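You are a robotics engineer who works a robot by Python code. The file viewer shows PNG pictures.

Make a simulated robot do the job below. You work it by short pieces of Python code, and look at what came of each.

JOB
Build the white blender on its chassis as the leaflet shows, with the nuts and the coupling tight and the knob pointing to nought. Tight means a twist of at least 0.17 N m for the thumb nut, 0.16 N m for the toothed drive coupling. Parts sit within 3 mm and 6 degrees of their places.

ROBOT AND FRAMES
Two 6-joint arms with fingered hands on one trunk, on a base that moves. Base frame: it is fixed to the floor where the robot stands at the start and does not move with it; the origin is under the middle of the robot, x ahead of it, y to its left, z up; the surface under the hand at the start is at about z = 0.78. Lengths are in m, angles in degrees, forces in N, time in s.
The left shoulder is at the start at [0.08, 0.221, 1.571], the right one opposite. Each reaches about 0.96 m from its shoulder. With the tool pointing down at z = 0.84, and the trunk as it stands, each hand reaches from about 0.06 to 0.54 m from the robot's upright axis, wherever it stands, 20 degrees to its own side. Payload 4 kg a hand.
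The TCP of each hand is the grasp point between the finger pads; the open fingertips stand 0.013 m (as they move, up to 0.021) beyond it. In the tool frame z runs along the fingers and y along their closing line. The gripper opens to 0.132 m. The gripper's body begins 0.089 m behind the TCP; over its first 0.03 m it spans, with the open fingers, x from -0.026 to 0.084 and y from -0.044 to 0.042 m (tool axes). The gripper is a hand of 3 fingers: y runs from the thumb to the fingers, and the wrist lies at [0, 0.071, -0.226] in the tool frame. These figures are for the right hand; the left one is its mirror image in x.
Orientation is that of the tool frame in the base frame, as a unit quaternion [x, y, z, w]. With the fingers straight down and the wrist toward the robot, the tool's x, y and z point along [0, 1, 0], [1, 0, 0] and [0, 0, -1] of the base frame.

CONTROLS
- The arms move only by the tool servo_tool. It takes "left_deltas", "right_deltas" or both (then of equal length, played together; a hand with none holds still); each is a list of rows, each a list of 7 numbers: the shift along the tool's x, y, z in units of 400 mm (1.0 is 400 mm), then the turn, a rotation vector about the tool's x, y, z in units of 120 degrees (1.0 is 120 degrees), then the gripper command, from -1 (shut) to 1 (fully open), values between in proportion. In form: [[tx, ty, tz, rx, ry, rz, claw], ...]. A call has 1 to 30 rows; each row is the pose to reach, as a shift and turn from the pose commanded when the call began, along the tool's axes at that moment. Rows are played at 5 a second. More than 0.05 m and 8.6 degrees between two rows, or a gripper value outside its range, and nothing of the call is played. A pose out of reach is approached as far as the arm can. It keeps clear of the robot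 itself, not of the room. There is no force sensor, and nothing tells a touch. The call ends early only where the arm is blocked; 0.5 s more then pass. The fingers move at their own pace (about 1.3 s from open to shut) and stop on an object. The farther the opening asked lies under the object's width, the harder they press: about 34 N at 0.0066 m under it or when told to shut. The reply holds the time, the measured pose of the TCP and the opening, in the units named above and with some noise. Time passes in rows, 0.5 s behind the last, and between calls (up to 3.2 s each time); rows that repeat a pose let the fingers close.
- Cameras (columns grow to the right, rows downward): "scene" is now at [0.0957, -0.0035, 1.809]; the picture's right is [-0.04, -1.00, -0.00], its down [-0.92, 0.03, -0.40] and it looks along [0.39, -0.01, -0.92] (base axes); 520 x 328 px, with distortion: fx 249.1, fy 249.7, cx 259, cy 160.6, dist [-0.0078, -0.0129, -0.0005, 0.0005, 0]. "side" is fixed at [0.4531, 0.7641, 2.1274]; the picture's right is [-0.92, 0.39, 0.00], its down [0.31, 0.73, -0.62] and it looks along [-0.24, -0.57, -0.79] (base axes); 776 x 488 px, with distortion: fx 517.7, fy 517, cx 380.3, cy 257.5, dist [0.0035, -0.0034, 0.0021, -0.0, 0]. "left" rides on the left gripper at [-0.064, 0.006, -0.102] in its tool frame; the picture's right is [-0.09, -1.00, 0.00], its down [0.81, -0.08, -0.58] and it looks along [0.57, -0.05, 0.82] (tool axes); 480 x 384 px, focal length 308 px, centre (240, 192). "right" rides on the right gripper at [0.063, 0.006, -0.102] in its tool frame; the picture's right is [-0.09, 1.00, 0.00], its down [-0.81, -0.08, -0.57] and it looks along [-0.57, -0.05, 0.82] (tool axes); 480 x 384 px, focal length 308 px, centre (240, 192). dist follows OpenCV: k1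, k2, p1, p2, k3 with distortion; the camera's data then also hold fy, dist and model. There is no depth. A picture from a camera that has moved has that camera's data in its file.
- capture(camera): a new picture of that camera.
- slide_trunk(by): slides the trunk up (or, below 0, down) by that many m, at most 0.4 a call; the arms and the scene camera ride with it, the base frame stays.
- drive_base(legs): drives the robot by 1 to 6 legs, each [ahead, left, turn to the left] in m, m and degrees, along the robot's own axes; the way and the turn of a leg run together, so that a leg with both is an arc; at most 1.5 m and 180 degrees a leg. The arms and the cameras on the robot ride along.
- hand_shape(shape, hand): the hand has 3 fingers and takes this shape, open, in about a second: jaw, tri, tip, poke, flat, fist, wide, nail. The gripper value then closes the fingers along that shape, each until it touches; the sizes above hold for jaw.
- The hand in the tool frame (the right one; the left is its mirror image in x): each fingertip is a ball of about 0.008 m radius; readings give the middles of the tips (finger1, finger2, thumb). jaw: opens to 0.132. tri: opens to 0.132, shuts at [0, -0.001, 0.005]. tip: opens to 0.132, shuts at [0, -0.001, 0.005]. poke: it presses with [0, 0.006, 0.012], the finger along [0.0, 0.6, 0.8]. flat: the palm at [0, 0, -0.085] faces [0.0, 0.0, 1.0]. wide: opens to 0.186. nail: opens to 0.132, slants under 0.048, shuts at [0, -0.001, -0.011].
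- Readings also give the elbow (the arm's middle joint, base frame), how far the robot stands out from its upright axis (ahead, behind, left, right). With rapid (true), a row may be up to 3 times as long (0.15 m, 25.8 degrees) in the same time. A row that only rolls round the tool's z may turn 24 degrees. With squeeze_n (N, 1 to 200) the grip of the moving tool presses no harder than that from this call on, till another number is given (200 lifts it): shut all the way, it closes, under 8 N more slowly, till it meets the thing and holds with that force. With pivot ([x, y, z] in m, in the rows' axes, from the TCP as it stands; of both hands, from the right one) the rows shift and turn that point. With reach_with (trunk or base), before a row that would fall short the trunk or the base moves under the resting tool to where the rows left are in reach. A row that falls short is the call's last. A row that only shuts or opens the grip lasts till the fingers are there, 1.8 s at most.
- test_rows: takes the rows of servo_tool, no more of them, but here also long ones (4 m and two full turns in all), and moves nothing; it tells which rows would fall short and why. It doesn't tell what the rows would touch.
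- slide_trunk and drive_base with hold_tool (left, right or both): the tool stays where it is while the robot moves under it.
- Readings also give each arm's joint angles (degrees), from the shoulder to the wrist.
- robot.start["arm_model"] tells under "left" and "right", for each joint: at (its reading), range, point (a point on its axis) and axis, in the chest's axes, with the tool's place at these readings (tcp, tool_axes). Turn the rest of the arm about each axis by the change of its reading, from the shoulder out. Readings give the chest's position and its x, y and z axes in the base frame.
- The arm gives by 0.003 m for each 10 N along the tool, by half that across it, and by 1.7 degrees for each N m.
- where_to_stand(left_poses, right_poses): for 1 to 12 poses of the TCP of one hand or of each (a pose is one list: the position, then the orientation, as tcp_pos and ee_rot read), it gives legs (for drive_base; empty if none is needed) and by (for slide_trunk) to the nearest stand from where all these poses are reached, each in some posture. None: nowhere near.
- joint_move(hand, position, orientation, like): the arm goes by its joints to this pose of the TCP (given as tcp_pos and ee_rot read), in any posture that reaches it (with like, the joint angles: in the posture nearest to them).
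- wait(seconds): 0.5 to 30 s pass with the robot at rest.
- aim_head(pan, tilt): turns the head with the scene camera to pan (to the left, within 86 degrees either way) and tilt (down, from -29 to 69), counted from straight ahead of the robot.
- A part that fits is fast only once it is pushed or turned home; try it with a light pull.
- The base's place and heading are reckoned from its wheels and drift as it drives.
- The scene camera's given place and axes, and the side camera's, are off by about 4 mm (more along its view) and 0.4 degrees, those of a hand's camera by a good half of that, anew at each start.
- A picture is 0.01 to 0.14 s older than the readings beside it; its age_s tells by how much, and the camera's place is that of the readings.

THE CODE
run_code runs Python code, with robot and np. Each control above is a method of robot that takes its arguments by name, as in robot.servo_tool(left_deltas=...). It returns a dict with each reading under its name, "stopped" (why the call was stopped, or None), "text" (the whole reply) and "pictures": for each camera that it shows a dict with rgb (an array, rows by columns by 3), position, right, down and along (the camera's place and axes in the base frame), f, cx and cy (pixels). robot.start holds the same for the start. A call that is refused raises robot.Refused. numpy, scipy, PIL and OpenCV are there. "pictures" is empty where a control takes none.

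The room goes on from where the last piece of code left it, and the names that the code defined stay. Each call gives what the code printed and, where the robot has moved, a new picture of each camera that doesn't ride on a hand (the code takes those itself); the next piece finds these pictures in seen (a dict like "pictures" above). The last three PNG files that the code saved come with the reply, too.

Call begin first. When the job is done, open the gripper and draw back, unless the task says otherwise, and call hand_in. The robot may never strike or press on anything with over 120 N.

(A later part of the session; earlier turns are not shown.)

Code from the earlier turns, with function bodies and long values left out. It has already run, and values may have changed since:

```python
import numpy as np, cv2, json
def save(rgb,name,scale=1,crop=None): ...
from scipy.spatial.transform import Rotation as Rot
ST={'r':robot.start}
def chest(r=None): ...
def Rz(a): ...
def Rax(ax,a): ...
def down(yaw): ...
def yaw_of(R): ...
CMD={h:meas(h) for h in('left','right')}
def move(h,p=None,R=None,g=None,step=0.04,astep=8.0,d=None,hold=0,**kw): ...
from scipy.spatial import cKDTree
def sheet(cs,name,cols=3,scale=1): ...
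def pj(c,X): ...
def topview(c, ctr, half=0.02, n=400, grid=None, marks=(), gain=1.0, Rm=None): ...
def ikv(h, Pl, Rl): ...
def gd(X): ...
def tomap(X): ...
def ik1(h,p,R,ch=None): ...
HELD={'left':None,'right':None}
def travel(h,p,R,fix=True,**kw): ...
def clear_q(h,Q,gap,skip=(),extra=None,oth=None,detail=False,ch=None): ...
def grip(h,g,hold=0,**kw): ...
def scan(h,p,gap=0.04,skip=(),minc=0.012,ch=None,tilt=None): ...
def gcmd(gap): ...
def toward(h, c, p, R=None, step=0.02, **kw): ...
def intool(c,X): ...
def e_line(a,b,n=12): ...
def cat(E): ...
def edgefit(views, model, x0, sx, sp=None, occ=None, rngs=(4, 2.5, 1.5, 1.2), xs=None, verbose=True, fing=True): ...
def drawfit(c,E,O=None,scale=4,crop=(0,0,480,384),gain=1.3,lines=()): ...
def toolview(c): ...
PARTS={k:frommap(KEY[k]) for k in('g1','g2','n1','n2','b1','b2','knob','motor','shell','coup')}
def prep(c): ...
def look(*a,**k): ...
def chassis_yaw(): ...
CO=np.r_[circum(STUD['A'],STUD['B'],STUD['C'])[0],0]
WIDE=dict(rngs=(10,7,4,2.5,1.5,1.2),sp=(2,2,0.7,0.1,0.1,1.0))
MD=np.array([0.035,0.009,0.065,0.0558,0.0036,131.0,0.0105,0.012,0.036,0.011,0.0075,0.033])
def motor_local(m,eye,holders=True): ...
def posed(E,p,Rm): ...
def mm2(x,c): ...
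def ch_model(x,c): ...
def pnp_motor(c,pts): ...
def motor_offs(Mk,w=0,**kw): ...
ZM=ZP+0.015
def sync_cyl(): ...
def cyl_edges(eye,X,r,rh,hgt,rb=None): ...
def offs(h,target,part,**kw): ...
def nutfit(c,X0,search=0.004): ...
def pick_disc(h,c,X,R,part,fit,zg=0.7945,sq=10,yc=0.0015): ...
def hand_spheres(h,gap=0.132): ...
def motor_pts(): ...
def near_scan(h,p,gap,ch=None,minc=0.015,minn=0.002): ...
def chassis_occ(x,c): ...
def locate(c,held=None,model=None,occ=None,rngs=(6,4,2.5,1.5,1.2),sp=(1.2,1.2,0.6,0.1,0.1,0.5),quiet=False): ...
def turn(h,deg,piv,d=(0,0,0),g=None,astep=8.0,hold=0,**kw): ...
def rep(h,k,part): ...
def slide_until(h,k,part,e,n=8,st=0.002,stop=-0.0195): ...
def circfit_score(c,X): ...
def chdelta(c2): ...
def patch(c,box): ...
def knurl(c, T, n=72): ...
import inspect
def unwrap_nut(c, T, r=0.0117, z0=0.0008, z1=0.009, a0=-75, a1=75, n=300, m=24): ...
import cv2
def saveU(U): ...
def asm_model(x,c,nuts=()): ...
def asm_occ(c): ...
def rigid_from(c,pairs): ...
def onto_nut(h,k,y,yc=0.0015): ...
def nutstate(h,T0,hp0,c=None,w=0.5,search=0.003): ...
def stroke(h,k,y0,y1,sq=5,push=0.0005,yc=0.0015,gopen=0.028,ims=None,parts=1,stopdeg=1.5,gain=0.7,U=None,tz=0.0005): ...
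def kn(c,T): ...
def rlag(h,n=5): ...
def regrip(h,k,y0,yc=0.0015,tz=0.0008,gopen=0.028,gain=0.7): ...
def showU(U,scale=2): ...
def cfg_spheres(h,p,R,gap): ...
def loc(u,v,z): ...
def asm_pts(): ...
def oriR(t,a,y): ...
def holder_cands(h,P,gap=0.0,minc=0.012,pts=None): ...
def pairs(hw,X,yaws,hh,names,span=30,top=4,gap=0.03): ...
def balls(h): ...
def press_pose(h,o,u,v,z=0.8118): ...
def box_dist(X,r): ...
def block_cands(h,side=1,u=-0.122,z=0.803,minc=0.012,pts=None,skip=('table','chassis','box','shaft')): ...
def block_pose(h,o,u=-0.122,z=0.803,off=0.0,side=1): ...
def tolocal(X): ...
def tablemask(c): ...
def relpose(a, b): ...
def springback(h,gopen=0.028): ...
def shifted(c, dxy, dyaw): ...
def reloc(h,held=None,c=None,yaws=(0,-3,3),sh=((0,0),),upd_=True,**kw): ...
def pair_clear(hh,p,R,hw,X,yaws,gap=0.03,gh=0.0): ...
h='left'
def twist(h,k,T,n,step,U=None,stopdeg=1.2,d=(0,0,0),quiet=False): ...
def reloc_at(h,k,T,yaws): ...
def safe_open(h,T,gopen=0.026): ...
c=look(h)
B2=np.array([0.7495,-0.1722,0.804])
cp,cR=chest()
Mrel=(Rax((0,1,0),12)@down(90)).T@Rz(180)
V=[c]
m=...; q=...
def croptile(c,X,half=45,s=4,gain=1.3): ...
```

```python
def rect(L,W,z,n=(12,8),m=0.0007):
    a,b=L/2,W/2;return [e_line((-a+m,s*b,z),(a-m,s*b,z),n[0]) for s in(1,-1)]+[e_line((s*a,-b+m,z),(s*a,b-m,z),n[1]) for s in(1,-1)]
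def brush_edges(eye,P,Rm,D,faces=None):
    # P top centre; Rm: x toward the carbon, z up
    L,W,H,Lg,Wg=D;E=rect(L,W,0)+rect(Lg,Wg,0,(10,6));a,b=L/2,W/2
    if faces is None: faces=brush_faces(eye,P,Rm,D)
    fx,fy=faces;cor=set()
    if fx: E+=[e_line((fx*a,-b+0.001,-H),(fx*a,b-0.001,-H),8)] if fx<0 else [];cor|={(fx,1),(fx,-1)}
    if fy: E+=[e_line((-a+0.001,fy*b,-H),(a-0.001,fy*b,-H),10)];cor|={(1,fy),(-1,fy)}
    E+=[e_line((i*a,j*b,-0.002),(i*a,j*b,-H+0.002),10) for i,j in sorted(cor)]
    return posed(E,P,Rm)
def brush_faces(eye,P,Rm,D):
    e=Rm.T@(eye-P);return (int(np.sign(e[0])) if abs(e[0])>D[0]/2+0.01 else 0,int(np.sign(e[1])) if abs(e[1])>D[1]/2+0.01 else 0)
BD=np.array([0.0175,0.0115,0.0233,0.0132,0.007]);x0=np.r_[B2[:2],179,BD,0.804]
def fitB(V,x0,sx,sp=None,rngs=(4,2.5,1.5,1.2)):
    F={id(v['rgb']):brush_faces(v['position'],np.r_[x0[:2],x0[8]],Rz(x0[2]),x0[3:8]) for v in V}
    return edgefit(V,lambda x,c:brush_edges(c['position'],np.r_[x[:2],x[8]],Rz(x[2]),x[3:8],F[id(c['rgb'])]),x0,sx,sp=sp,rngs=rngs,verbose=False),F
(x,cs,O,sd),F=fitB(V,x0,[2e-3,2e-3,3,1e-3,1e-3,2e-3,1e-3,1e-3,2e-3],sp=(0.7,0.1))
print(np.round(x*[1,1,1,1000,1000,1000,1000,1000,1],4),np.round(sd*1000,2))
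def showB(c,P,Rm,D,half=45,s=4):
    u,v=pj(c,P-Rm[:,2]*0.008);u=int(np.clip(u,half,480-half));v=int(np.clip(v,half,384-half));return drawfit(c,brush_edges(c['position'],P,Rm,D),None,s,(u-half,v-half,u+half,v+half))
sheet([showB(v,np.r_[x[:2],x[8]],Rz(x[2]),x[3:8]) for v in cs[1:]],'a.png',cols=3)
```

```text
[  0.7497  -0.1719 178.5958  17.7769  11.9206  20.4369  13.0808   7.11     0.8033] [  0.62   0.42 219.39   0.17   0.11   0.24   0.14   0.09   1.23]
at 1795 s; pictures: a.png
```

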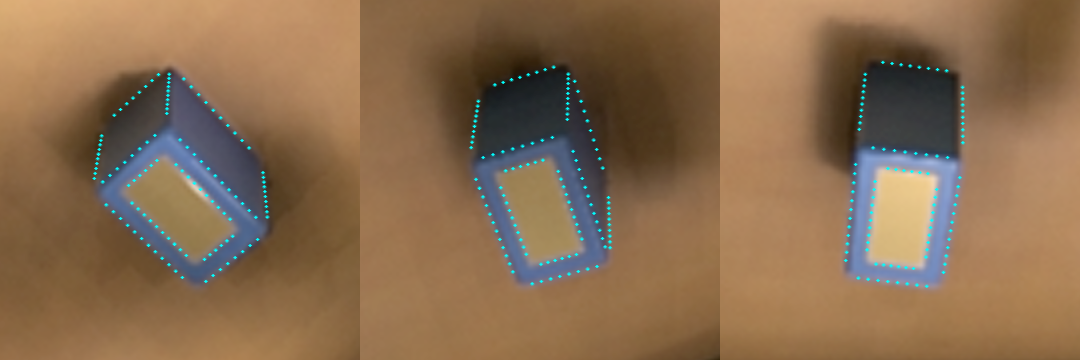

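```python
BD=np.array([0.018,0.012,0.0208,0.0133,0.0072]);ZB=0.8015
def brushfit(c,x0,rngs=(5,3,1.5,1.2)):
    F=brush_faces(c['position'],np.r_[x0[:2],ZB],Rz(x0[2]),BD);best=None
    for dx,dy in[(0,0),(1,0),(-1,0),(0,1),(0,-1)]:
        x,cs,O,sd=edgefit([c],lambda x,c:brush_edges(c['position'],np.r_[x[:2],ZB],Rz(x[2]),BD,F),np.array(x0)+[dx*0.0015,dy*0.0015,0],[2e-3,2e-3,4],rngs=rngs,verbose=False)
        q,nn,ok=O[0];r=((pj(c,cat(brush_edges(c['position'],np.r_[x[:2],ZB],Rz(x[2]),BD,F))[0])-q)*nn).sum(1);n=(ok&(np.abs(r)<0.6)).sum()
        if best is None or n>best[0]: best=(n,x)
        if n>0.8*len(ok): break
    return best[1]
def heldB(c,T0,M0,rngs=(4,2.5,1.5,1.2),sx=(1.5e-3,1.5e-3,1e-3,3,3,3)):
    # pose of a held brush in the tool frame
    tc=prep(toolview(c));F=brush_faces(tc['position'],T0,M0,BD);g=lambda x:Rot.from_rotvec(np.radians(x[3:])).as_matrix()@M0;best=None
    for dx,dy in[(0,0),(1,0),(-1,0),(0,1),(0,-1)]:
        x,cs,O,sd=edgefit([tc],lambda x,c:brush_edges(c['position'],x[:3],g(x),BD,F),np.r_[T0+[dx*0.0012,dy*0.0012,0],0,0,0],sx,rngs=rngs,verbose=False)
        E=brush_edges(tc['position'],x[:3],g(x),BD,F);q,nn,ok=O[0];r=((pj(tc,cat(E)[0])-q)*nn).sum(1);n=(ok&(np.abs(r)<0.6)).sum()
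        if best is None or n>best[0]: best=(n,x,E,O[0])
        if n>0.9*ok.sum() and n>50: break
    n,x,E,O=best;u,v=pj(tc,x[:3]-g(x)[:,2]*0.008).astype(int)
    return x[:3],g(x),n,drawfit(tc,E,O,4,(u-48,v-48,u+48,v+48))
def pick_brush(h,xb,R,depth=0.004,sq=6,yc=0.0003):
    for dz,st in((0.018,0.008),(0,0.005),(0,0.003)):
        c=look(h);xb=brushfit(c,xb);G=np.r_[xb[:2],ZB-depth];p=G-R@[0,yc,0.0045]+[0,0,dz]
        print(np.round(xb,4),np.round((c['tp']-p)*1000,1))
        if st==0.003: 
            if np.linalg.norm(c['tp']-p)>0.0009: move(h,d=0.7*(p-c['tp']),verbose=False)
        else: toward(h,c,p,R,step=st)
    c=look(h);xb=brushfit(c,xb);T=intool(c,np.r_[xb[:2],ZB]);M=c['tR'].T@Rz(xb[2]);print('in tool',np.round(intool(c,np.r_[xb[:2],ZB-depth])*1000,1))
    r=grip(h,-1,hold=3,squeeze_n=sq);print('gap',r[h+'_finger_gap'],r[h+'_fingertips'])
    move(h,d=(0,0,0.012),step=0.004,verbose=False);c=look(h)
    T[1]=yc;T,M2,n,im=heldB(c,T,M);print('held',np.round(T*1000,1),np.round(np.degrees(Rot.from_matrix(M2@M.T).as_rotvec()),1),n,ST['r'][h+'_finger_gap'])
    HELD[h]=np.array([[0,0,0.010,0.014]]);return T,M2,im
xb=brushfit(V[-1],[0.7497,-0.1719,178.6]);print(xb)
R=Rax((0,1,0),11)@down(xb[2]-90);grip(h,gcmd(0.026))
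TB,MB,im=pick_brush(h,xb,R,depth=0.005)
sheet([im],'a.png',cols=1)
```

```text
[  0.7484  -0.1716 180.223 ]
[  0.7483  -0.1716 180.191 ] [-0.2 -1.4 22.8]
[  0.749   -0.1718 179.721 ] [-1.8  0.3 18.3]
[  0.7481  -0.1719 180.1717] [1.2 0.2 0.1]
in tool [0.9 0.6 6. ]
gap 0.0088 [[-0.013, 0.0117, 0.005], [0.0119, 0.0119, 0.0047], [-0.0002, -0.0112, 0.0038]]
held [ 1.7  0.4 -0. ] [ 0.8  2.4 -0.7] 67 0.0088
at 1804 s; pictures: scene, side, a.png
```

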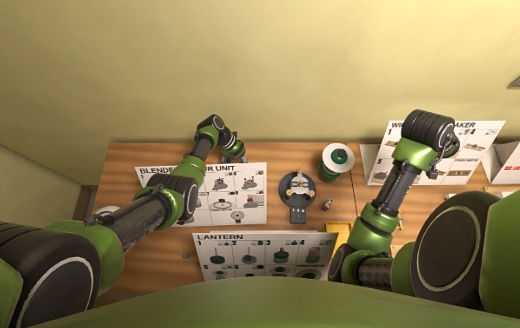

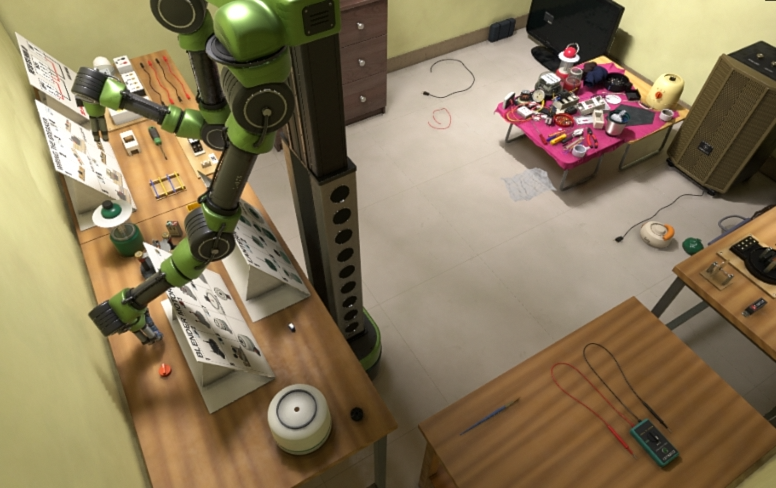

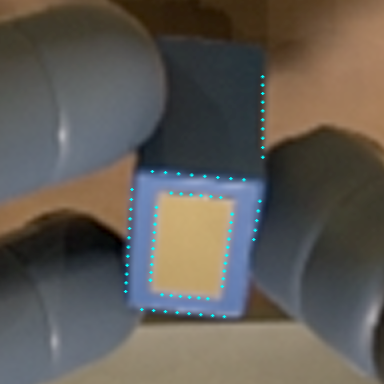

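```python
for dx,dy in((0,0),(0.01,0),(0.01,0.02),(0.02,0.02)):
  for y in(40,50):
    P=np.r_[B2[:2]+[dx,dy],ZB];Rb=Rz(y+90)@MB.T;o=[]
    for R_,p_ in((Rb,P-Rb@TB),(down(y),P+[0,0,0.0005]),(down(y),P+[0,0,0.05])):
        q,m=ik1(h,p_,R_);o.append((int(m),clear_q(h,q[None],0.026,('table',),detail=True)))
    print(dx,dy,y,o)
```

```text
0 0 40 [(-99, (0.009, 'fixed', (0, 23))), (15, (0.013, 'fixed', (0, 23))), (11, (0.022, 'fixed', (0, 23)))]
0 0 50 [(-99, (0.014, 'fixed', (0, 31))), (21, (0.015, 'fixed', (0, 23))), (15, (0.026, 'fixed', (0, 23)))]
0.01 0 40 [(-99, (0.009, 'fixed', (0, 31))), (7, (0.016, 'fixed', (0, 31))), (12, (0.016, 'fixed', (0, 31)))]
0.01 0 50 [(-99, (0.009, 'fixed', (0, 31))), (15, (0.023, 'fixed', (0, 31))), (15, (0.023, 'fixed', (0, 31)))]
0.01 0.02 40 [(-99, (0.006, 'fixed', (0, 31))), (8, (0.013, 'fixed', (0, 31))), (11, (0.013, 'fixed', (0, 31)))]
0.01 0.02 50 [(-99, (0.006, 'fixed', (0, 31))), (15, (0.021, 'fixed', (0, 31))), (14, (0.021, 'fixed', (0, 31)))]
0.02 0.02 40 [(-99, (0.002, 'fixed', (0, 31))), (-99, (0.005, 'fixed', (0, 31))), (12, (0.003, 'fixed', (0, 31)))]
0.02 0.02 50 [(-99, (0.001, 'fixed', (0, 31))), (6, (0.012, 'fixed', (0, 31))), (15, (0.012, 'fixed', (0, 31)))]
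at 1804 s; pictures: none, as the robot has not moved
```

```python
def brush_tool(s,zb,T,M):
    # tool pose that puts the brush's bottom at height zb over holder s
    Rb=Rz(chassis_yaw()-s*90);R=Rb@M.T;P=loc(0,s*0.0221,zb+BD[2]);return P-R@T,R
cp,cR=chest()
for zt in(1.548,1.53,1.515,1.50):
    ch=(np.r_[cp[:2],zt],cR);o=[]
    for zb in(0.858,0.875,0.90):
        p,R=brush_tool(-1,zb,TB,MB);q,m=ik1(h,p,R,ch);o.append((int(m),np.round(q[[3,5]]).tolist(),clear_q(h,q[None],0.02,('table','chassis','shaft'),detail=True,ch=ch)))
    print(zt,o)
p,R=brush_tool(-1,0.862,TB,MB)
for g in(0.009,0.02):
    H=hand_spheres(h,g);X=H[:,:3]@R.T+p;dd=cKDTree(asm_pts()).query(X)[0]-H[:,3];print(g,np.round(np.sort(dd)[:5]*1000,1),np.argsort(dd)[:5])
```

```text
1.548 [(-99, [12.0, -93.0], (0.031, 'fixed', (0, 34))), (-99, [12.0, -94.0], (0.031, 'fixed', (0, 34))), (11, [27.0, -103.0], (0.043, 'fixed', (0, 34)))]
1.53 [(-99, [12.0, -94.0], (0.021, 'fixed', (0, 34))), (6, [21.0, -100.0], (0.023, 'fixed', (0, 34))), (6, [37.0, -109.0], (0.043, 'fixed', (0, 34)))]
1.515 [(3, [19.0, -99.0], (0.014, 'fixed', (0, 34))), (8, [32.0, -106.0], (0.023, 'fixed', (0, 34))), (2, [42.0, -112.0], (0.043, 'fixed', (0, 34)))]
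1.5 [(9, [31.0, -105.0], (0.014, 'fixed', (0, 34))), (4, [39.0, -110.0], (0.023, 'fixed', (0, 34))), (0, [47.0, -116.0], (0.043, 'fixed', (0, 34)))]
0.009 [0.9 1.2 3.6 6.7 8.7] [ 0  9 18 19 10]
0.02 [ 4.   4.8  5.3  5.9 10.4] [ 0 19  9 18 20]
at 1804 s; pictures: none, as the robot has not moved
```

```python
res=[];cp,cR=chest();others=[PARTS[n][:2] for n in('knob','b1','shell','coup')]
ys=np.arange(-180,180,15);RB=np.array([Rz(y+90)@MB.T for y in ys]);RV=np.array([down(y) for y in ys])
for x in np.arange(0.40,0.80,0.03):
  for y_ in np.arange(-0.25,0.25,0.03):
    P=np.array([x,y_,ZB])
    if min(np.linalg.norm(P[:2]-o) for o in others)<0.07: continue
    if gd(tomap(P[None]+[0,0,0.01]))[0]<0.035: continue
    sc=np.full(len(ys),1.0)
    for Rs,ps in((RB,P-RB@TB),(RB,P-RB@TB+[0,0,0.05]),(RV,np.tile(P,(len(ys),1))),(RV,np.tile(P+[0,0,0.05],(len(ys),1)))):
        Q,ok,mg=ikv(h,(ps-cp)@cR,cR.T@Rs);cl=clear_q(h,Q,0.026,('table',));sc=np.minimum(sc,np.minimum(mg*0.002,cl))
    i=sc.argmax();res.append((round(sc[i],3),round(x,2),round(y_,2),int(ys[i])))
res.sort(reverse=True);print([tuple(float(v) for v in r) for r in res[:12]])
```

```text
[(0.052, 0.64, 0.23, -180.0), (0.052, 0.64, 0.2, 150.0), (0.041, 0.61, 0.2, 135.0), (0.039, 0.67, 0.23, -180.0), (0.037, 0.67, 0.2, 150.0), (0.035, 0.61, 0.23, -180.0), (0.03, 0.64, 0.17, 135.0), (0.028, 0.7, 0.23, -180.0), (0.028, 0.4, 0.05, -165.0), (0.027, 0.61, 0.17, 120.0), (0.023, 0.67, 0.17, 135.0), (0.023, 0.4, 0.08, -150.0)]
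at 1804 s; pictures: none, as the robot has not moved
```

```python
move(h,d=(0,0,0.04),step=0.012,verbose=False)
PS=np.array([0.64,0.20,ZB]);yS=150;Rb=Rz(yS+90)@MB.T
travel(h,PS-Rb@TB+[0,0,0.04],Rb,fix=False,iters=3000,maxtilt=50)
c=look(h);TB2,MB2,n,im=heldB(c,TB,MB);print(np.round(TB2*1000,1),np.round(np.degrees(Rot.from_matrix(MB2@MB.T).as_rotvec()),1),n,ST['r'][h+'_finger_gap'])
sheet([c['rgb'],im],'a.png',cols=2)
```

```text
plan left: 18 rows, clear (0.025, 'table', (66, 35)) goal q [ 44.  16.   0.  57.  41. -79.  90.] max tilt 22
[ 0.3  0.6 -2. ] [ 0.8 -2.8 -0.2] 72 0.0087
at 1811 s; pictures: scene, side, a.png
```

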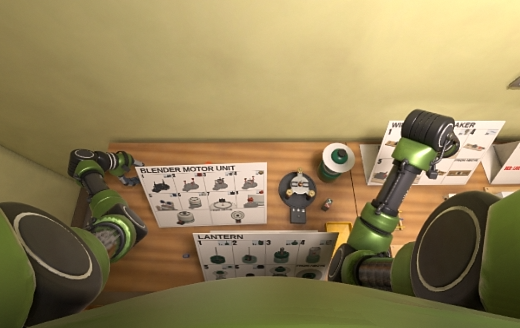

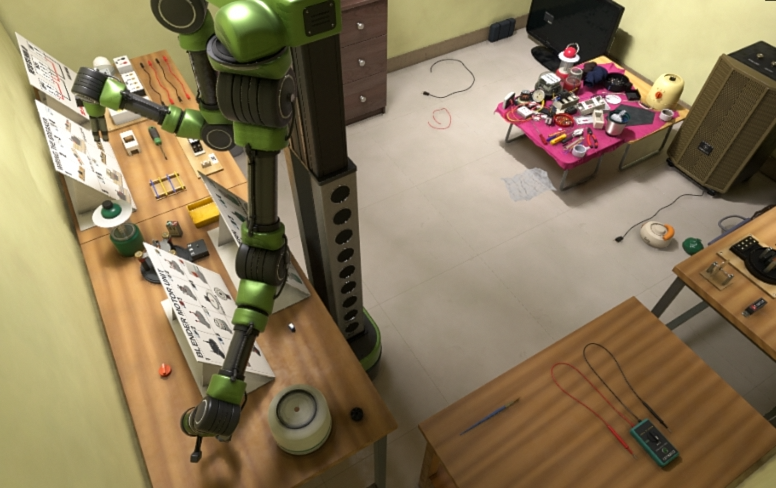

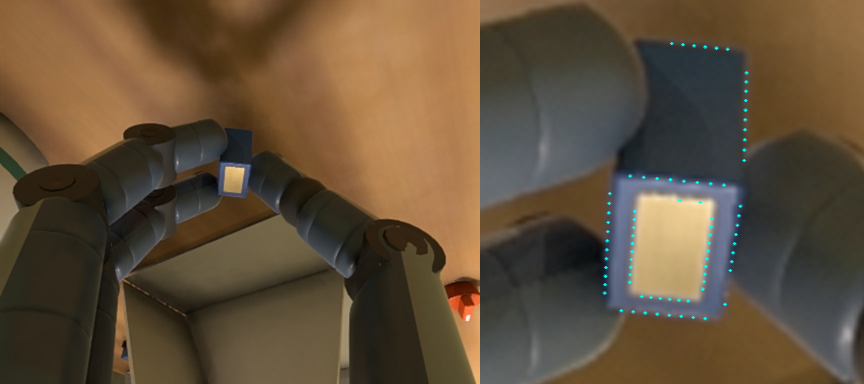

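```python
Tt=np.array([0.0018,0.0005,0.0005]);Rb=Rz(yS+90)@MB2.T
toward(h,c,PS-Rb@Tt+[0,0,0.008],Rb,step=0.008);c=look(h)
move(h,d=(0,0,(PS-Rb@Tt)[2]-0.0003-c['tp'][2]),step=0.002,verbose=False);c=look(h);print(c['tp']-(PS-Rb@Tt))
grip(h,gcmd(0.026),hold=1);HELD[h]=None
move(h,d=(0,0,0.025),step=0.008,verbose=False)
R=down(yS);move(h,PS+[0,0,0.028],R,astep=4,verbose=False)
c=look(h);xb=brushfit(c,np.r_[PS[:2],yS+90]);print(xb)
sheet([showB(c,np.r_[xb[:2],ZB],Rz(xb[2]),BD)],'a.png',cols=1)
```

```text
[ 0.0018 -0.0001  0.0001]
[  0.6423   0.2012 239.6253]
at 1819 s; pictures: scene, side, a.png
```

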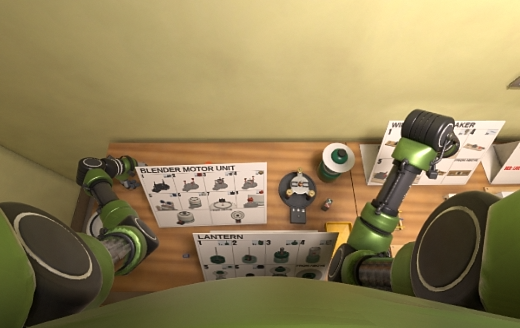

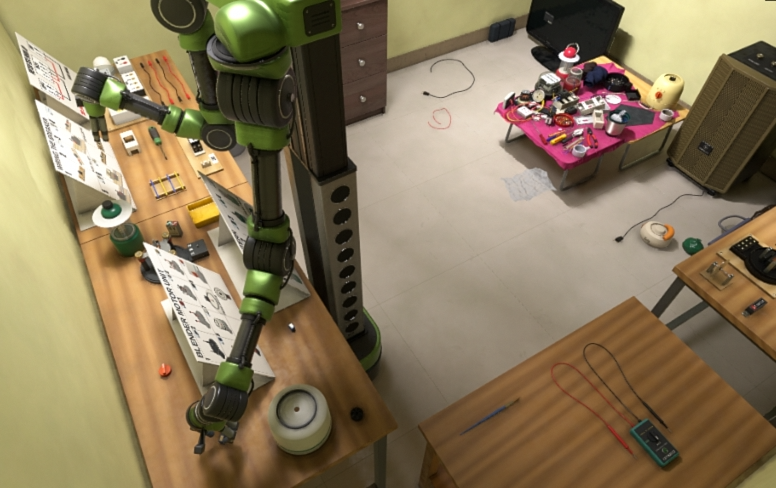

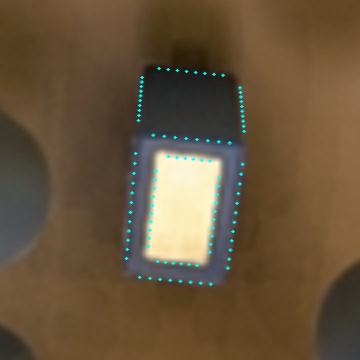

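```python
ok=[(y,int(ik1(h,np.r_[xb[:2],0.835],down(y))[1]),round(clear_q(h,ik1(h,np.r_[xb[:2],0.835],down(y))[0][None],0.026,('table',))[0],3)) for y in range(150,290,15)];print(ok)
ymax=max(y for i,(y,m,cl) in enumerate(ok) if all(m_>3 and c_>0.012 for _,m_,c_ in ok[:i+1]));ymax=min(ymax,255)
move(h,np.r_[xb[:2],0.835],verbose=False);turn(h,ymax-150,[0,0,0]);c=look(h)
xb2=brushfit(c,xb);print(ymax,xb2)
sheet([croptile(c,np.r_[xb[:2],0.792],40,6,1.6),showB(c,np.r_[xb2[:2],ZB],Rz(xb2[2]),BD,40,6)],'a.png',cols=2)
turn(h,150-ymax,[0,0,0])
```

```text
[(150, 41, np.float64(0.055)), (165, 51, np.float64(0.046)), (180, 56, np.float64(0.033)), (195, 39, np.float64(0.019)), (210, 15, np.float64(0.001)), (225, -3, np.float64(-0.017)), (240, 23, np.float64(-0.032)), (255, 45, np.float64(-0.038)), (270, 55, np.float64(-0.031)), (285, 48, np.float64(-0.026))]
195 [  0.642   0.201 236.5  ]
at 1824 s; pictures: scene, side, a.png
```

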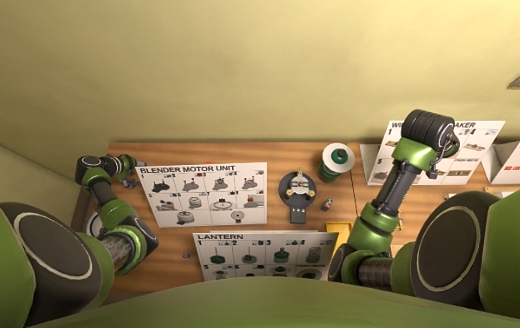

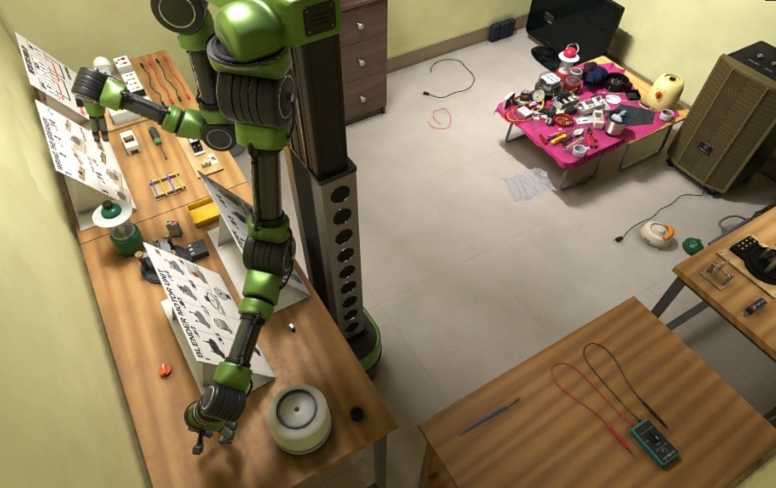

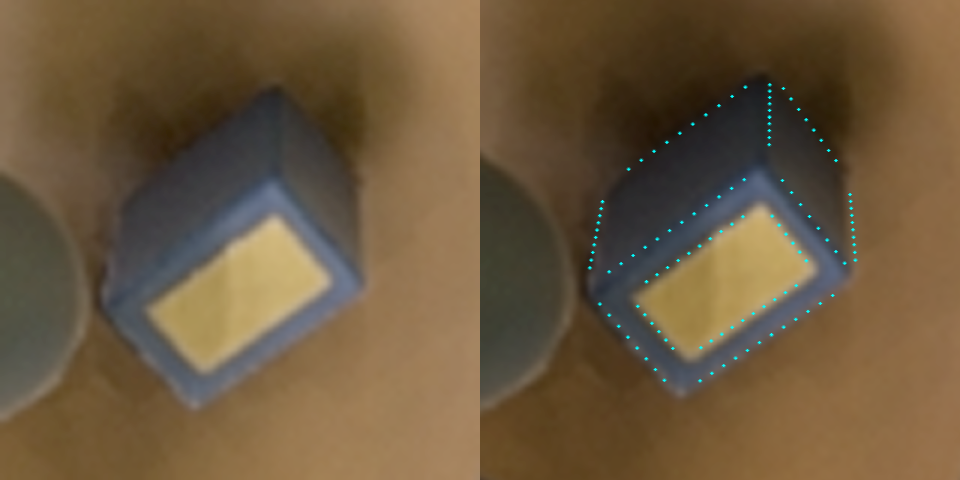

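```python
def okpose(h,p,R,gap=0.026,minc=0.012,skip=('table',)):
    q,m=ik1(h,p,R);return m>3 and clear_q(h,q[None],gap,skip)[0]>minc
for z in(0.835,0.86): print(z,scan(h,np.r_[xb[:2],z],0.026,skip=('table',)))
P=np.r_[xb[:2],0.845];ymin=min(y for y in range(40,151,10) if all(okpose(h,P,down(y2)) for y2 in range(y,151,10)));print(ymin)
move(h,P,verbose=False);turn(h,ymin-150,[0,0,0]);c=look(h)
xb2=brushfit(c,xb);print(xb2)
sheet([croptile(c,np.r_[xb[:2],0.792],40,6,1.6)],'a.png',cols=1)
turn(h,150-ymin,[0,0,0])
```

```text
0.835 [(-20, 200)]
0.86 [(-40, 35), (50, 205)]
40
[  0.6414   0.2004 239.2065]
at 1832 s; pictures: scene, side, a.png
```

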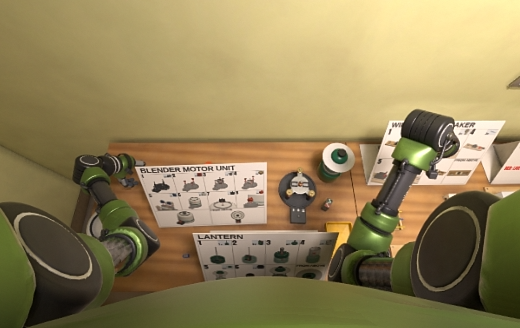

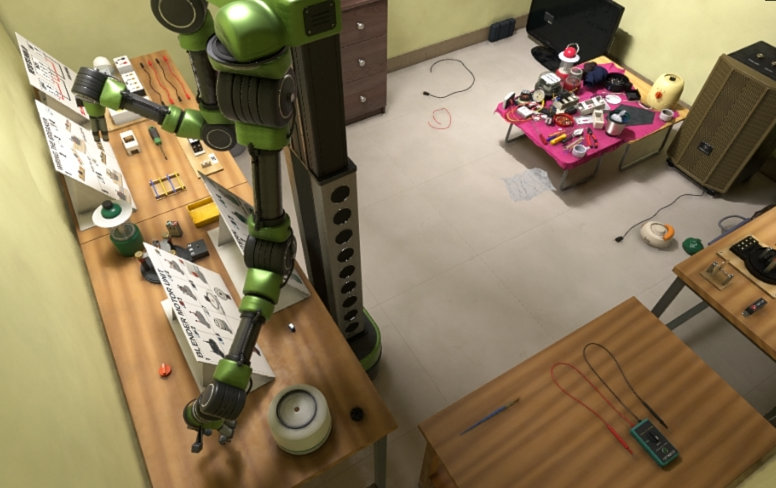

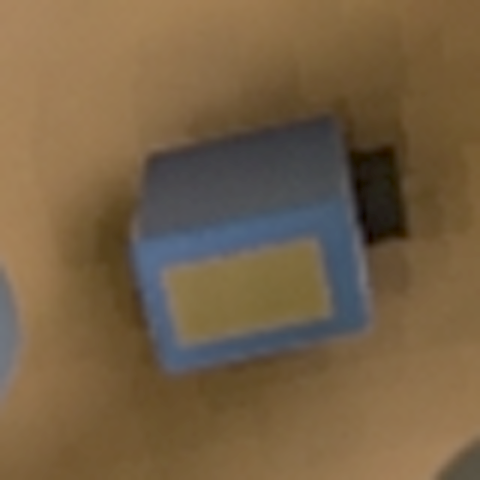

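```python
R=down(xb2[2]-90)
TB,MB,im=pick_brush(h,xb2,R,depth=0.0037)
move(h,d=(0,0,0.04),step=0.012,verbose=False)
sB=1
for zb in(0.858,0.875,0.90):
    p,R=brush_tool(sB,zb,TB,MB);q,m=ik1(h,p,R);print(zb,int(m),np.round(q),clear_q(h,q[None],0.02,('table','chassis','shaft'),detail=True))
sheet([im],'a.png',cols=1)
```

```text
[  0.6421   0.2022 240.6253] [ 1.6  1.1 23.6]
[  0.6418   0.2019 238.9039] [ 0.2  0.  18.7]
[  0.6423   0.2011 238.5101] [-0.5  0.2 -0.3]
in tool [-0.2 -0.4  4.2]
gap 0.0069 [[-0.012, 0.0116, 0.0067], [0.0122, 0.0117, 0.0049], [0.0005, -0.012, 0.0042]]
held [-0.7  0.8 -0.7] [ 2.4 -1.8  0.9] 69 0.0068
0.858 51 [ -55.   11.    0.   72.  -32.  -61. -116.] (0.022, 'fixed', (0, 34))
0.875 51 [ -55.   10.    0.   75.  -31.  -64. -118.] (0.019, 'fixed', (0, 34))
0.9 47 [ -55.   10.    0.   80.  -30.  -67. -120.] (0.016, 'fixed', (0, 34))
at 1841 s; pictures: scene, side, a.png
```

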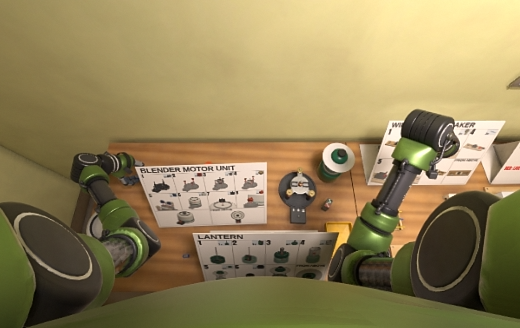

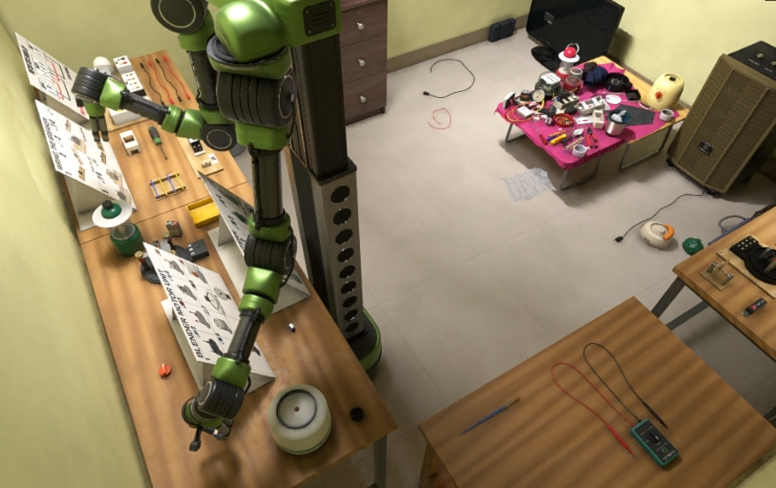

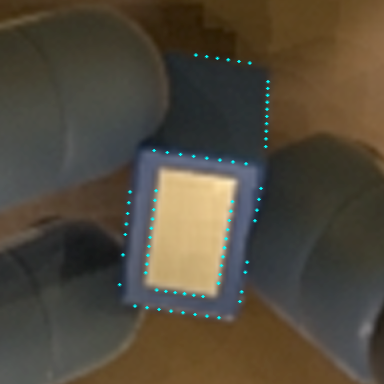

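```python
p,R=brush_tool(sB,0.915,TB,MB)
travel(h,p,R,fix=False,iters=3000,maxtilt=50,minc=0.02)
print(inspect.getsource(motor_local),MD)
c=look(h);TB2,MB2,n,im=heldB(c,TB,MB);print(np.round(TB2*1000,1),np.round(np.degrees(Rot.from_matrix(MB2@MB.T).as_rotvec()),1),n,ST['r'][h+'_finger_gap'])
c2=locate(c,(TB,0.011,0.021),**WIDE);print(chdelta(c2))
sheet([drawfit(c2,asm_model(c2['moff'],c2),c2['O'],2)],'a.png',cols=1)
```

```text
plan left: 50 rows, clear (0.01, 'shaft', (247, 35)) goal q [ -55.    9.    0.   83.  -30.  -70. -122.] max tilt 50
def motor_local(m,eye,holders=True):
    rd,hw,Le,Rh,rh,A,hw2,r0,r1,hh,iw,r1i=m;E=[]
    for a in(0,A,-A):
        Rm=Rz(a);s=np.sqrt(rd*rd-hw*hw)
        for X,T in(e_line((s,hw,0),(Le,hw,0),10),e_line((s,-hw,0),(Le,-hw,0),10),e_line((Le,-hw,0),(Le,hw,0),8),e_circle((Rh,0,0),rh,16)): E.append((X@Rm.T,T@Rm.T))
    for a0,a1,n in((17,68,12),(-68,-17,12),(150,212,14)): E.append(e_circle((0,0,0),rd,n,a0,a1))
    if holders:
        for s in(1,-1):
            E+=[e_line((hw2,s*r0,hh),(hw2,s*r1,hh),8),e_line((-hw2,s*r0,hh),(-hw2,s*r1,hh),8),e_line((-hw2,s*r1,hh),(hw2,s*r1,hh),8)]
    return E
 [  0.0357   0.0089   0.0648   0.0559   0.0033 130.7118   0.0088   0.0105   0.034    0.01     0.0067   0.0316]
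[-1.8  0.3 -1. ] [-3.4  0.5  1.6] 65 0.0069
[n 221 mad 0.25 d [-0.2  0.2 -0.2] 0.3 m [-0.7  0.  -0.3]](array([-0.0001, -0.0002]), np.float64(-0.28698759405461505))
at 1855 s; pictures: scene, side, a.png
```

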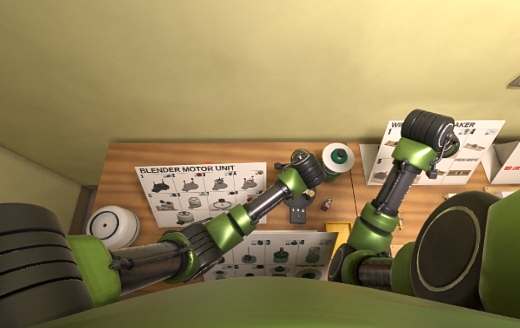

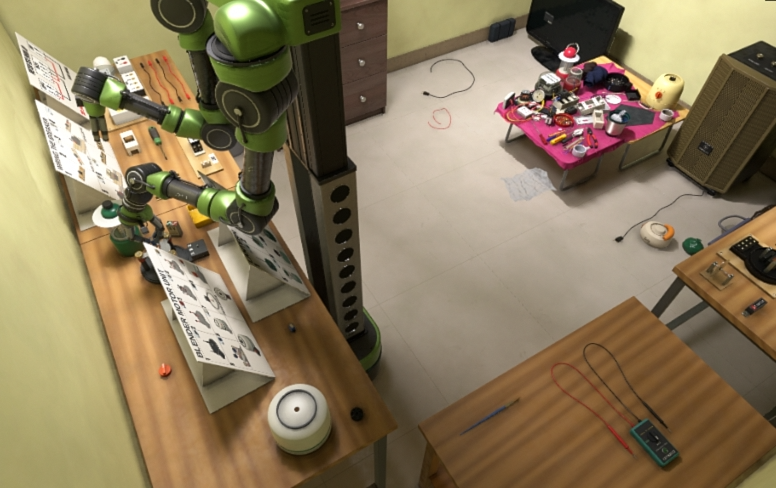

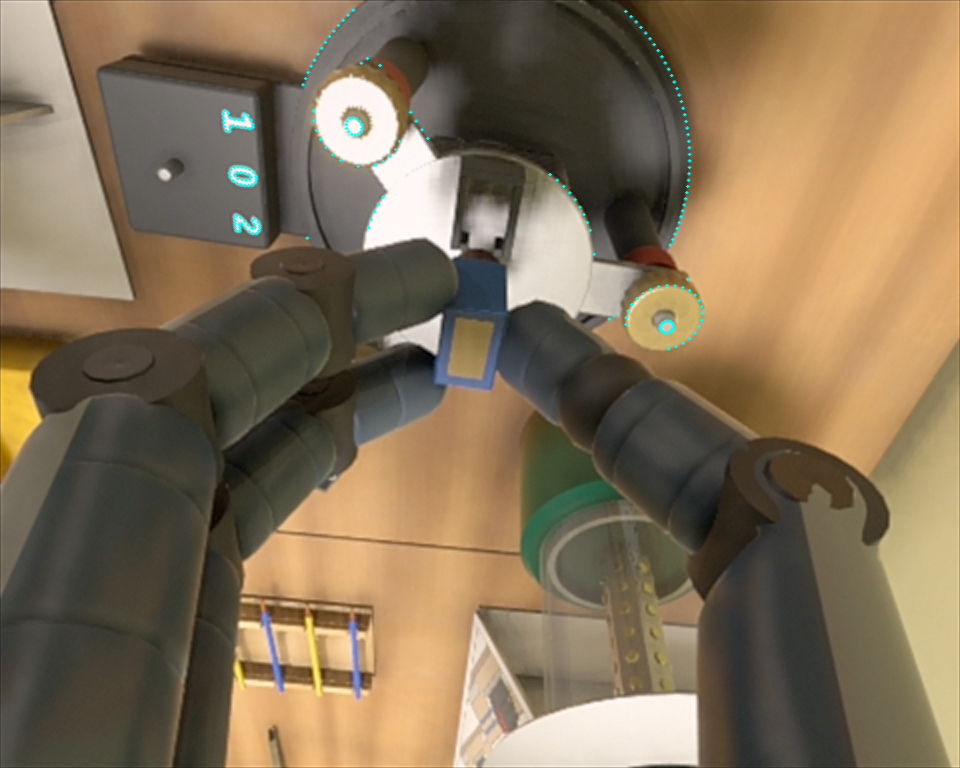

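```python
def holder_edges(s,x=(0,0,0),dims=None):
    hw2,r0,r1,hh,iw,r1i=MD[6:12] if dims is None else dims
    E=[e_line((a*hw2,s*r0,hh),(a*hw2,s*r1,hh),12) for a in(1,-1)]+[e_line((a*iw,s*0.0135,hh),(a*iw,s*(r1i-0.0005),hh),10) for a in(1,-1)]+[e_line((-hw2,s*r1,hh),(hw2,s*r1,hh),10),e_line((-iw+0.0005,s*r1i,hh),(iw-0.0005,s*r1i,hh),8)]
    return posed(E,np.r_[CO[:2]+np.array(x[:2]),ZM],Rz(chassis_yaw()+x[2]))
Mn=np.array([[1,0,0],[0,-1,0],[0,0,-1.]]);print(np.round(MB,2))
move(h,d=(0,0,-0.022),step=0.008,verbose=False)
c=look(h);TB2,MB2,n,im=heldB(c,np.array([-0.0005,0.0003,0.0005]),Mn,sx=(1.5e-3,1.5e-3,0.4e-3,2,2,2));print(np.round(TB2*1000,1),np.round(np.degrees(Rot.from_matrix(MB2@Mn.T).as_rotvec()),1),n)
c2=locate(c,(TB,0.011,0.021));print()
u,v=pj(c2,loc(0,sB*0.0221,ZM+0.01)).astype(int)
sheet([drawfit(c2,holder_edges(sB,c2['moff']),None,6,(u-40,v-40,u+40,v+40)),croptile(c2,loc(0,sB*0.0221,ZM+0.01),40,6,1.5),im],'a.png',cols=3)
```

```text
[[ 1.    0.03  0.03]
 [ 0.03 -1.    0.05]
 [ 0.03 -0.05 -1.  ]]
[-1.1  0.3  0.1] [ 0.5 -0.5  3.1] 63
[n 195 mad 0.28 d [-0.  -0.2 -0.3] 0.3 m [-0.6  0.3  0. ]]
Traceback (most recent call last):
  File "code209", line 10, in <module>
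    sheet([drawfit(c2,holder_edges(sB,c2['moff']),None,6,(u-40,v-40,u+40,v+40)),croptile(c2,loc(0,sB*0.0221,ZM+0.01),40,6,1.5),im],'a.png',cols=3)
    ~~~~~^^^^^^^^^^^^^^^^^^^^^^^^^^^^^^^^^^^^^^^^^^^^^^^^^^^^^^^^^^^^^^^^^^^^^^^^^^^^^^^^^^^^^^^^^^^^^^^^^^^^^^^^^^^^^^^^^^^^^^^^^^^^^^^^^^^^^^^^^
  File "code14", line 27, in sheet
    save(np.vstack([np.hstack(ims[i:i+cols]) for i in range(0,len(ims),cols)]),name,scale)
                    ~~~~~~~~~^^^^^^^^^^^^^^^
ValueError: all the input array dimensions except for the concatenation axis must match exactly, but along dimension 0, the array at index 0 has size 480 and the array at index 2 has size 384
at 1856 s; pictures: scene, side
```

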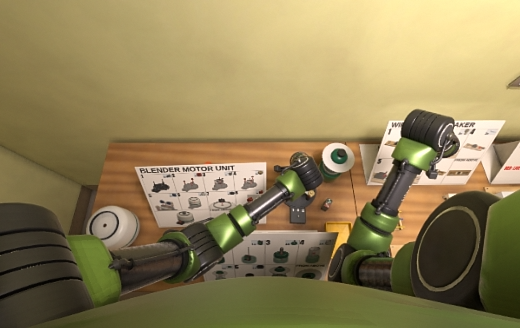

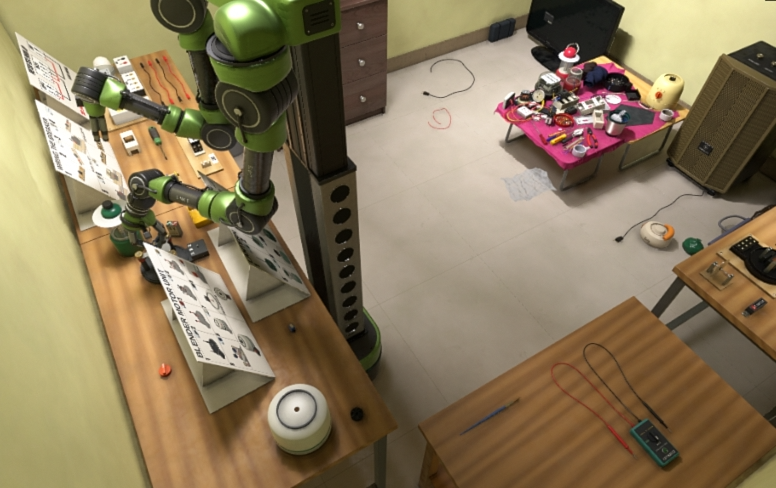

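```python
def sheet2(L,name,hh=480,cols=None):
    L=[cv2.resize(a,(int(a.shape[1]*hh/a.shape[0]),hh),interpolation=cv2.INTER_CUBIC) for a in L];save(np.hstack(L),name)
sheet2([drawfit(c2,holder_edges(sB,c2['moff']),None,6,(u-40,v-40,u+40,v+40)),croptile(c2,loc(0,sB*0.0221,ZM+0.01),40,6,1.5),im],'a.png')
```

```text
at 1856 s; pictures: a.png
```

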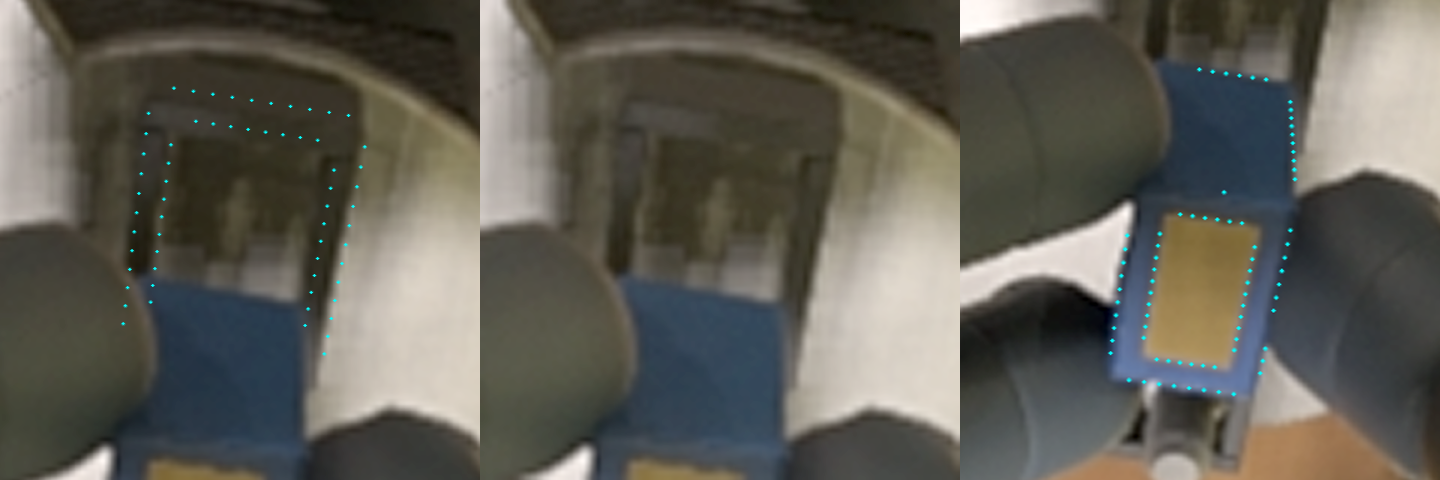

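```python
TB,MB=TB2,MB2
p0,R0=brush_tool(sB,0.915,TB,MB);move(h,p0,R0,step=0.008,verbose=False);V=[]
y0=yaw_of(R0)
for dy,dxy in((0,(0,0)),(0,(0,-0.03)),(35,(0,-0.03)),(70,(0,-0.03)),(-25,(0,-0.03))):
    p=p0+np.r_[dxy,0];R=Rz(dy)@R0;print(dy,okpose(h,p,R,0.01,0.008,('table','chassis')))
    if okpose(h,p,R,0.01,0.008,('table','chassis')):
        move(h,p,R,step=0.015,verbose=False);c=look(h);c2=locate(c,(TB,0.011,0.021),**WIDE);V.append(c2);print()
move(h,p0,R0,step=0.015,verbose=False)
sheet([topview(v,loc(0,0,ZM+0.010),half=0.04,n=400,grid=0.01,gain=1.7,Rm=Rz(chassis_yaw())) for v in V],'a.png',cols=3)
```

```text
0 True
[n 226 mad 0.23 d [-0.5 -0.1 -0. ] 0.2 m [-0.8 -0.   0.6]]
0 True
[n 226 mad 0.25 d [ 0.8  1.  -0.5] 0.1 m [-0.4 -0.1  0.4]]
35 True
[n 145 mad 0.22 d [0.9 0.9 0.6] 0.2 m [-0.6  0.2 -0.1]]
70 True
[n 190 mad 0.13 d [-0.3 -0.3  0.9] 0.0 m [-0.3  0.4 -0. ]]
-25 True
[n 220 mad 0.19 d [-0.8  0.1  0.3] 0.2 m [-0.6 -0.1  0.5]]
at 1869 s; pictures: scene, side, a.png
```

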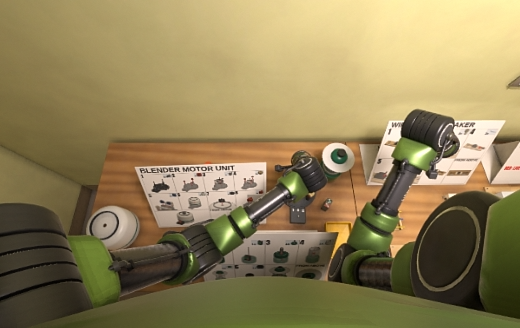

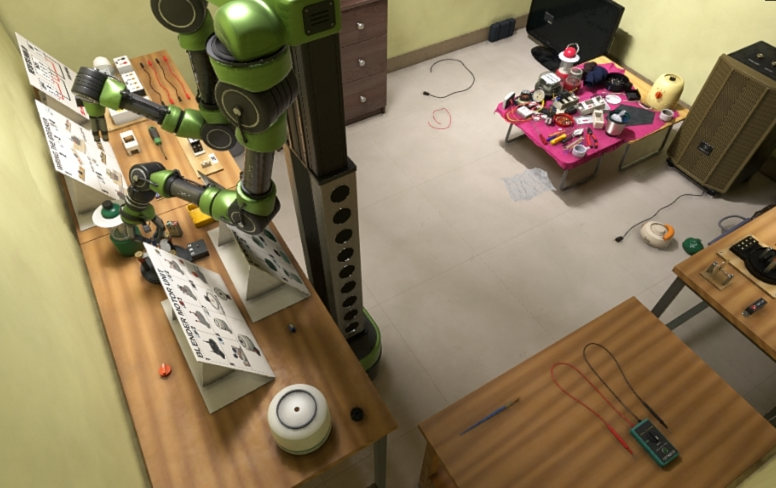

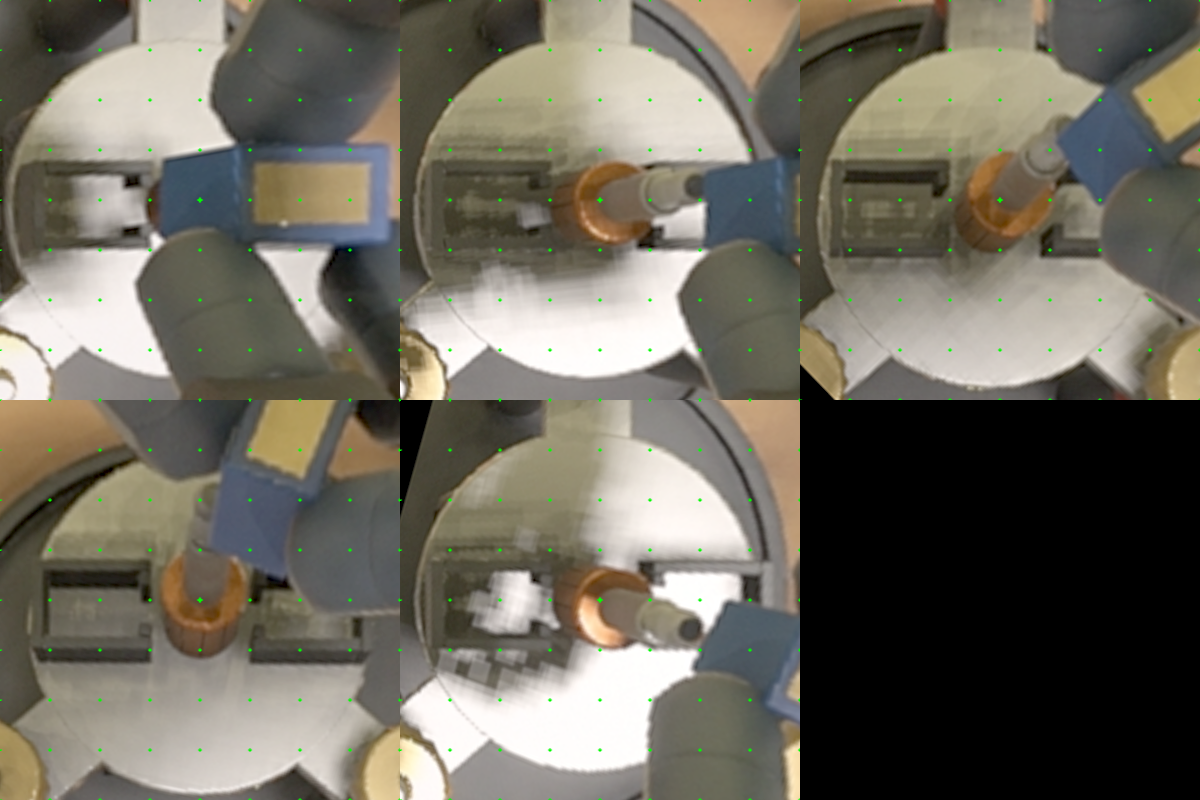

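```python
POCK={1:(-0.0009,0.0216),-1:(-0.0009,-0.0222)};ZH=ZM+0.010;print(ZM)
def offsB(h,s,refit=True):
    global TB,MB
    c=look(h)
    if refit:
        T,M,n,im=heldB(c,TB,MB,rngs=(3,1.5,1.2),sx=(1.2e-3,1.2e-3,0.4e-3,1.5,1.5,1.5))
    c2=locate(c,(TB,0.011,0.021),quiet=True,**WIDE);Rb=c2['tR']@M;B=c2['tp']+c2['tR']@T-Rb[:,2]*BD[2]
    e=tolocal(B)-np.r_[POCK[s],ZH];ang=np.degrees(Rot.from_matrix(Rz(chassis_yaw()).T@Rb@Rz(-s*90).T).as_rotvec())
    print('e',np.round(e*1000,1),'ang',np.round(ang,1),'T',np.round(T*1000,1),n,c2['O'][2].sum(),'m',np.round(c2['moff']*[1000,1000,1],1),'gap',ST['r'][h+'_finger_gap'],'cmd-read z %.1f'%((CMD[h][0][2]-c['tp'][2])*1000))
    c2['im']=im;c2['TM']=(T,M);return e,ang,c2
def stepB(h,e,gz,gain=0.7,ang=None):
    d=Rz(chassis_yaw())@np.r_[-gain*e[:2],gz-e[2]]
    if ang is None: return move(h,d=d,step=0.005,verbose=False)
    dR=Rz(chassis_yaw())@Rot.from_rotvec(-np.radians(ang)).as_matrix()@Rz(chassis_yaw()).T;p,R=CMD[h];B=p+R@(TB-MB[:,2]*BD[2])
    move(h,B+d+dR@(p-B),dR@R,step=0.005,verbose=False)
e,an,c2=offsB(h,sB)
for gz in(0.025,0.012,0.005):
    stepB(h,e,gz,0.8);e,an,c2=offsB(h,sB)
sheet2([c2['im'],drawfit(c2,asm_model(c2['moff'],c2),c2['O'],1)],'a.png',384)
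```

```text
0.857109927415953
e [-2.4  0.4 46.2] ang [-1.   0.4 -1.3] T [-1.6  0.3 -0. ] 62 226 m [-0.8  0.   0.7] gap 0.0065 cmd-read z 2.4
e [-0.3  0.1 26.2] ang [-0.8  0.3 -1.3] T [-1.6  0.3 -0.1] 61 198 m [-0.5  0.4  0.1] gap 0.0065 cmd-read z 0.5
e [ 0.   1.8 11.4] ang [ 2.1 -1.  -1.1] T [-1.   0.3  0.2] 64 183 m [ 0.2 -0.3 -0.2] gap 0.0065 cmd-read z 1.7
e [0.5 1.4 6.9] ang [0.6 0.2 0.6] T [-1.9 -0.6  0.3] 16 182 m [-0.3  0.4  0.2] gap 0.0002 cmd-read z -1.4
at 1875 s; pictures: scene, side, a.png
```

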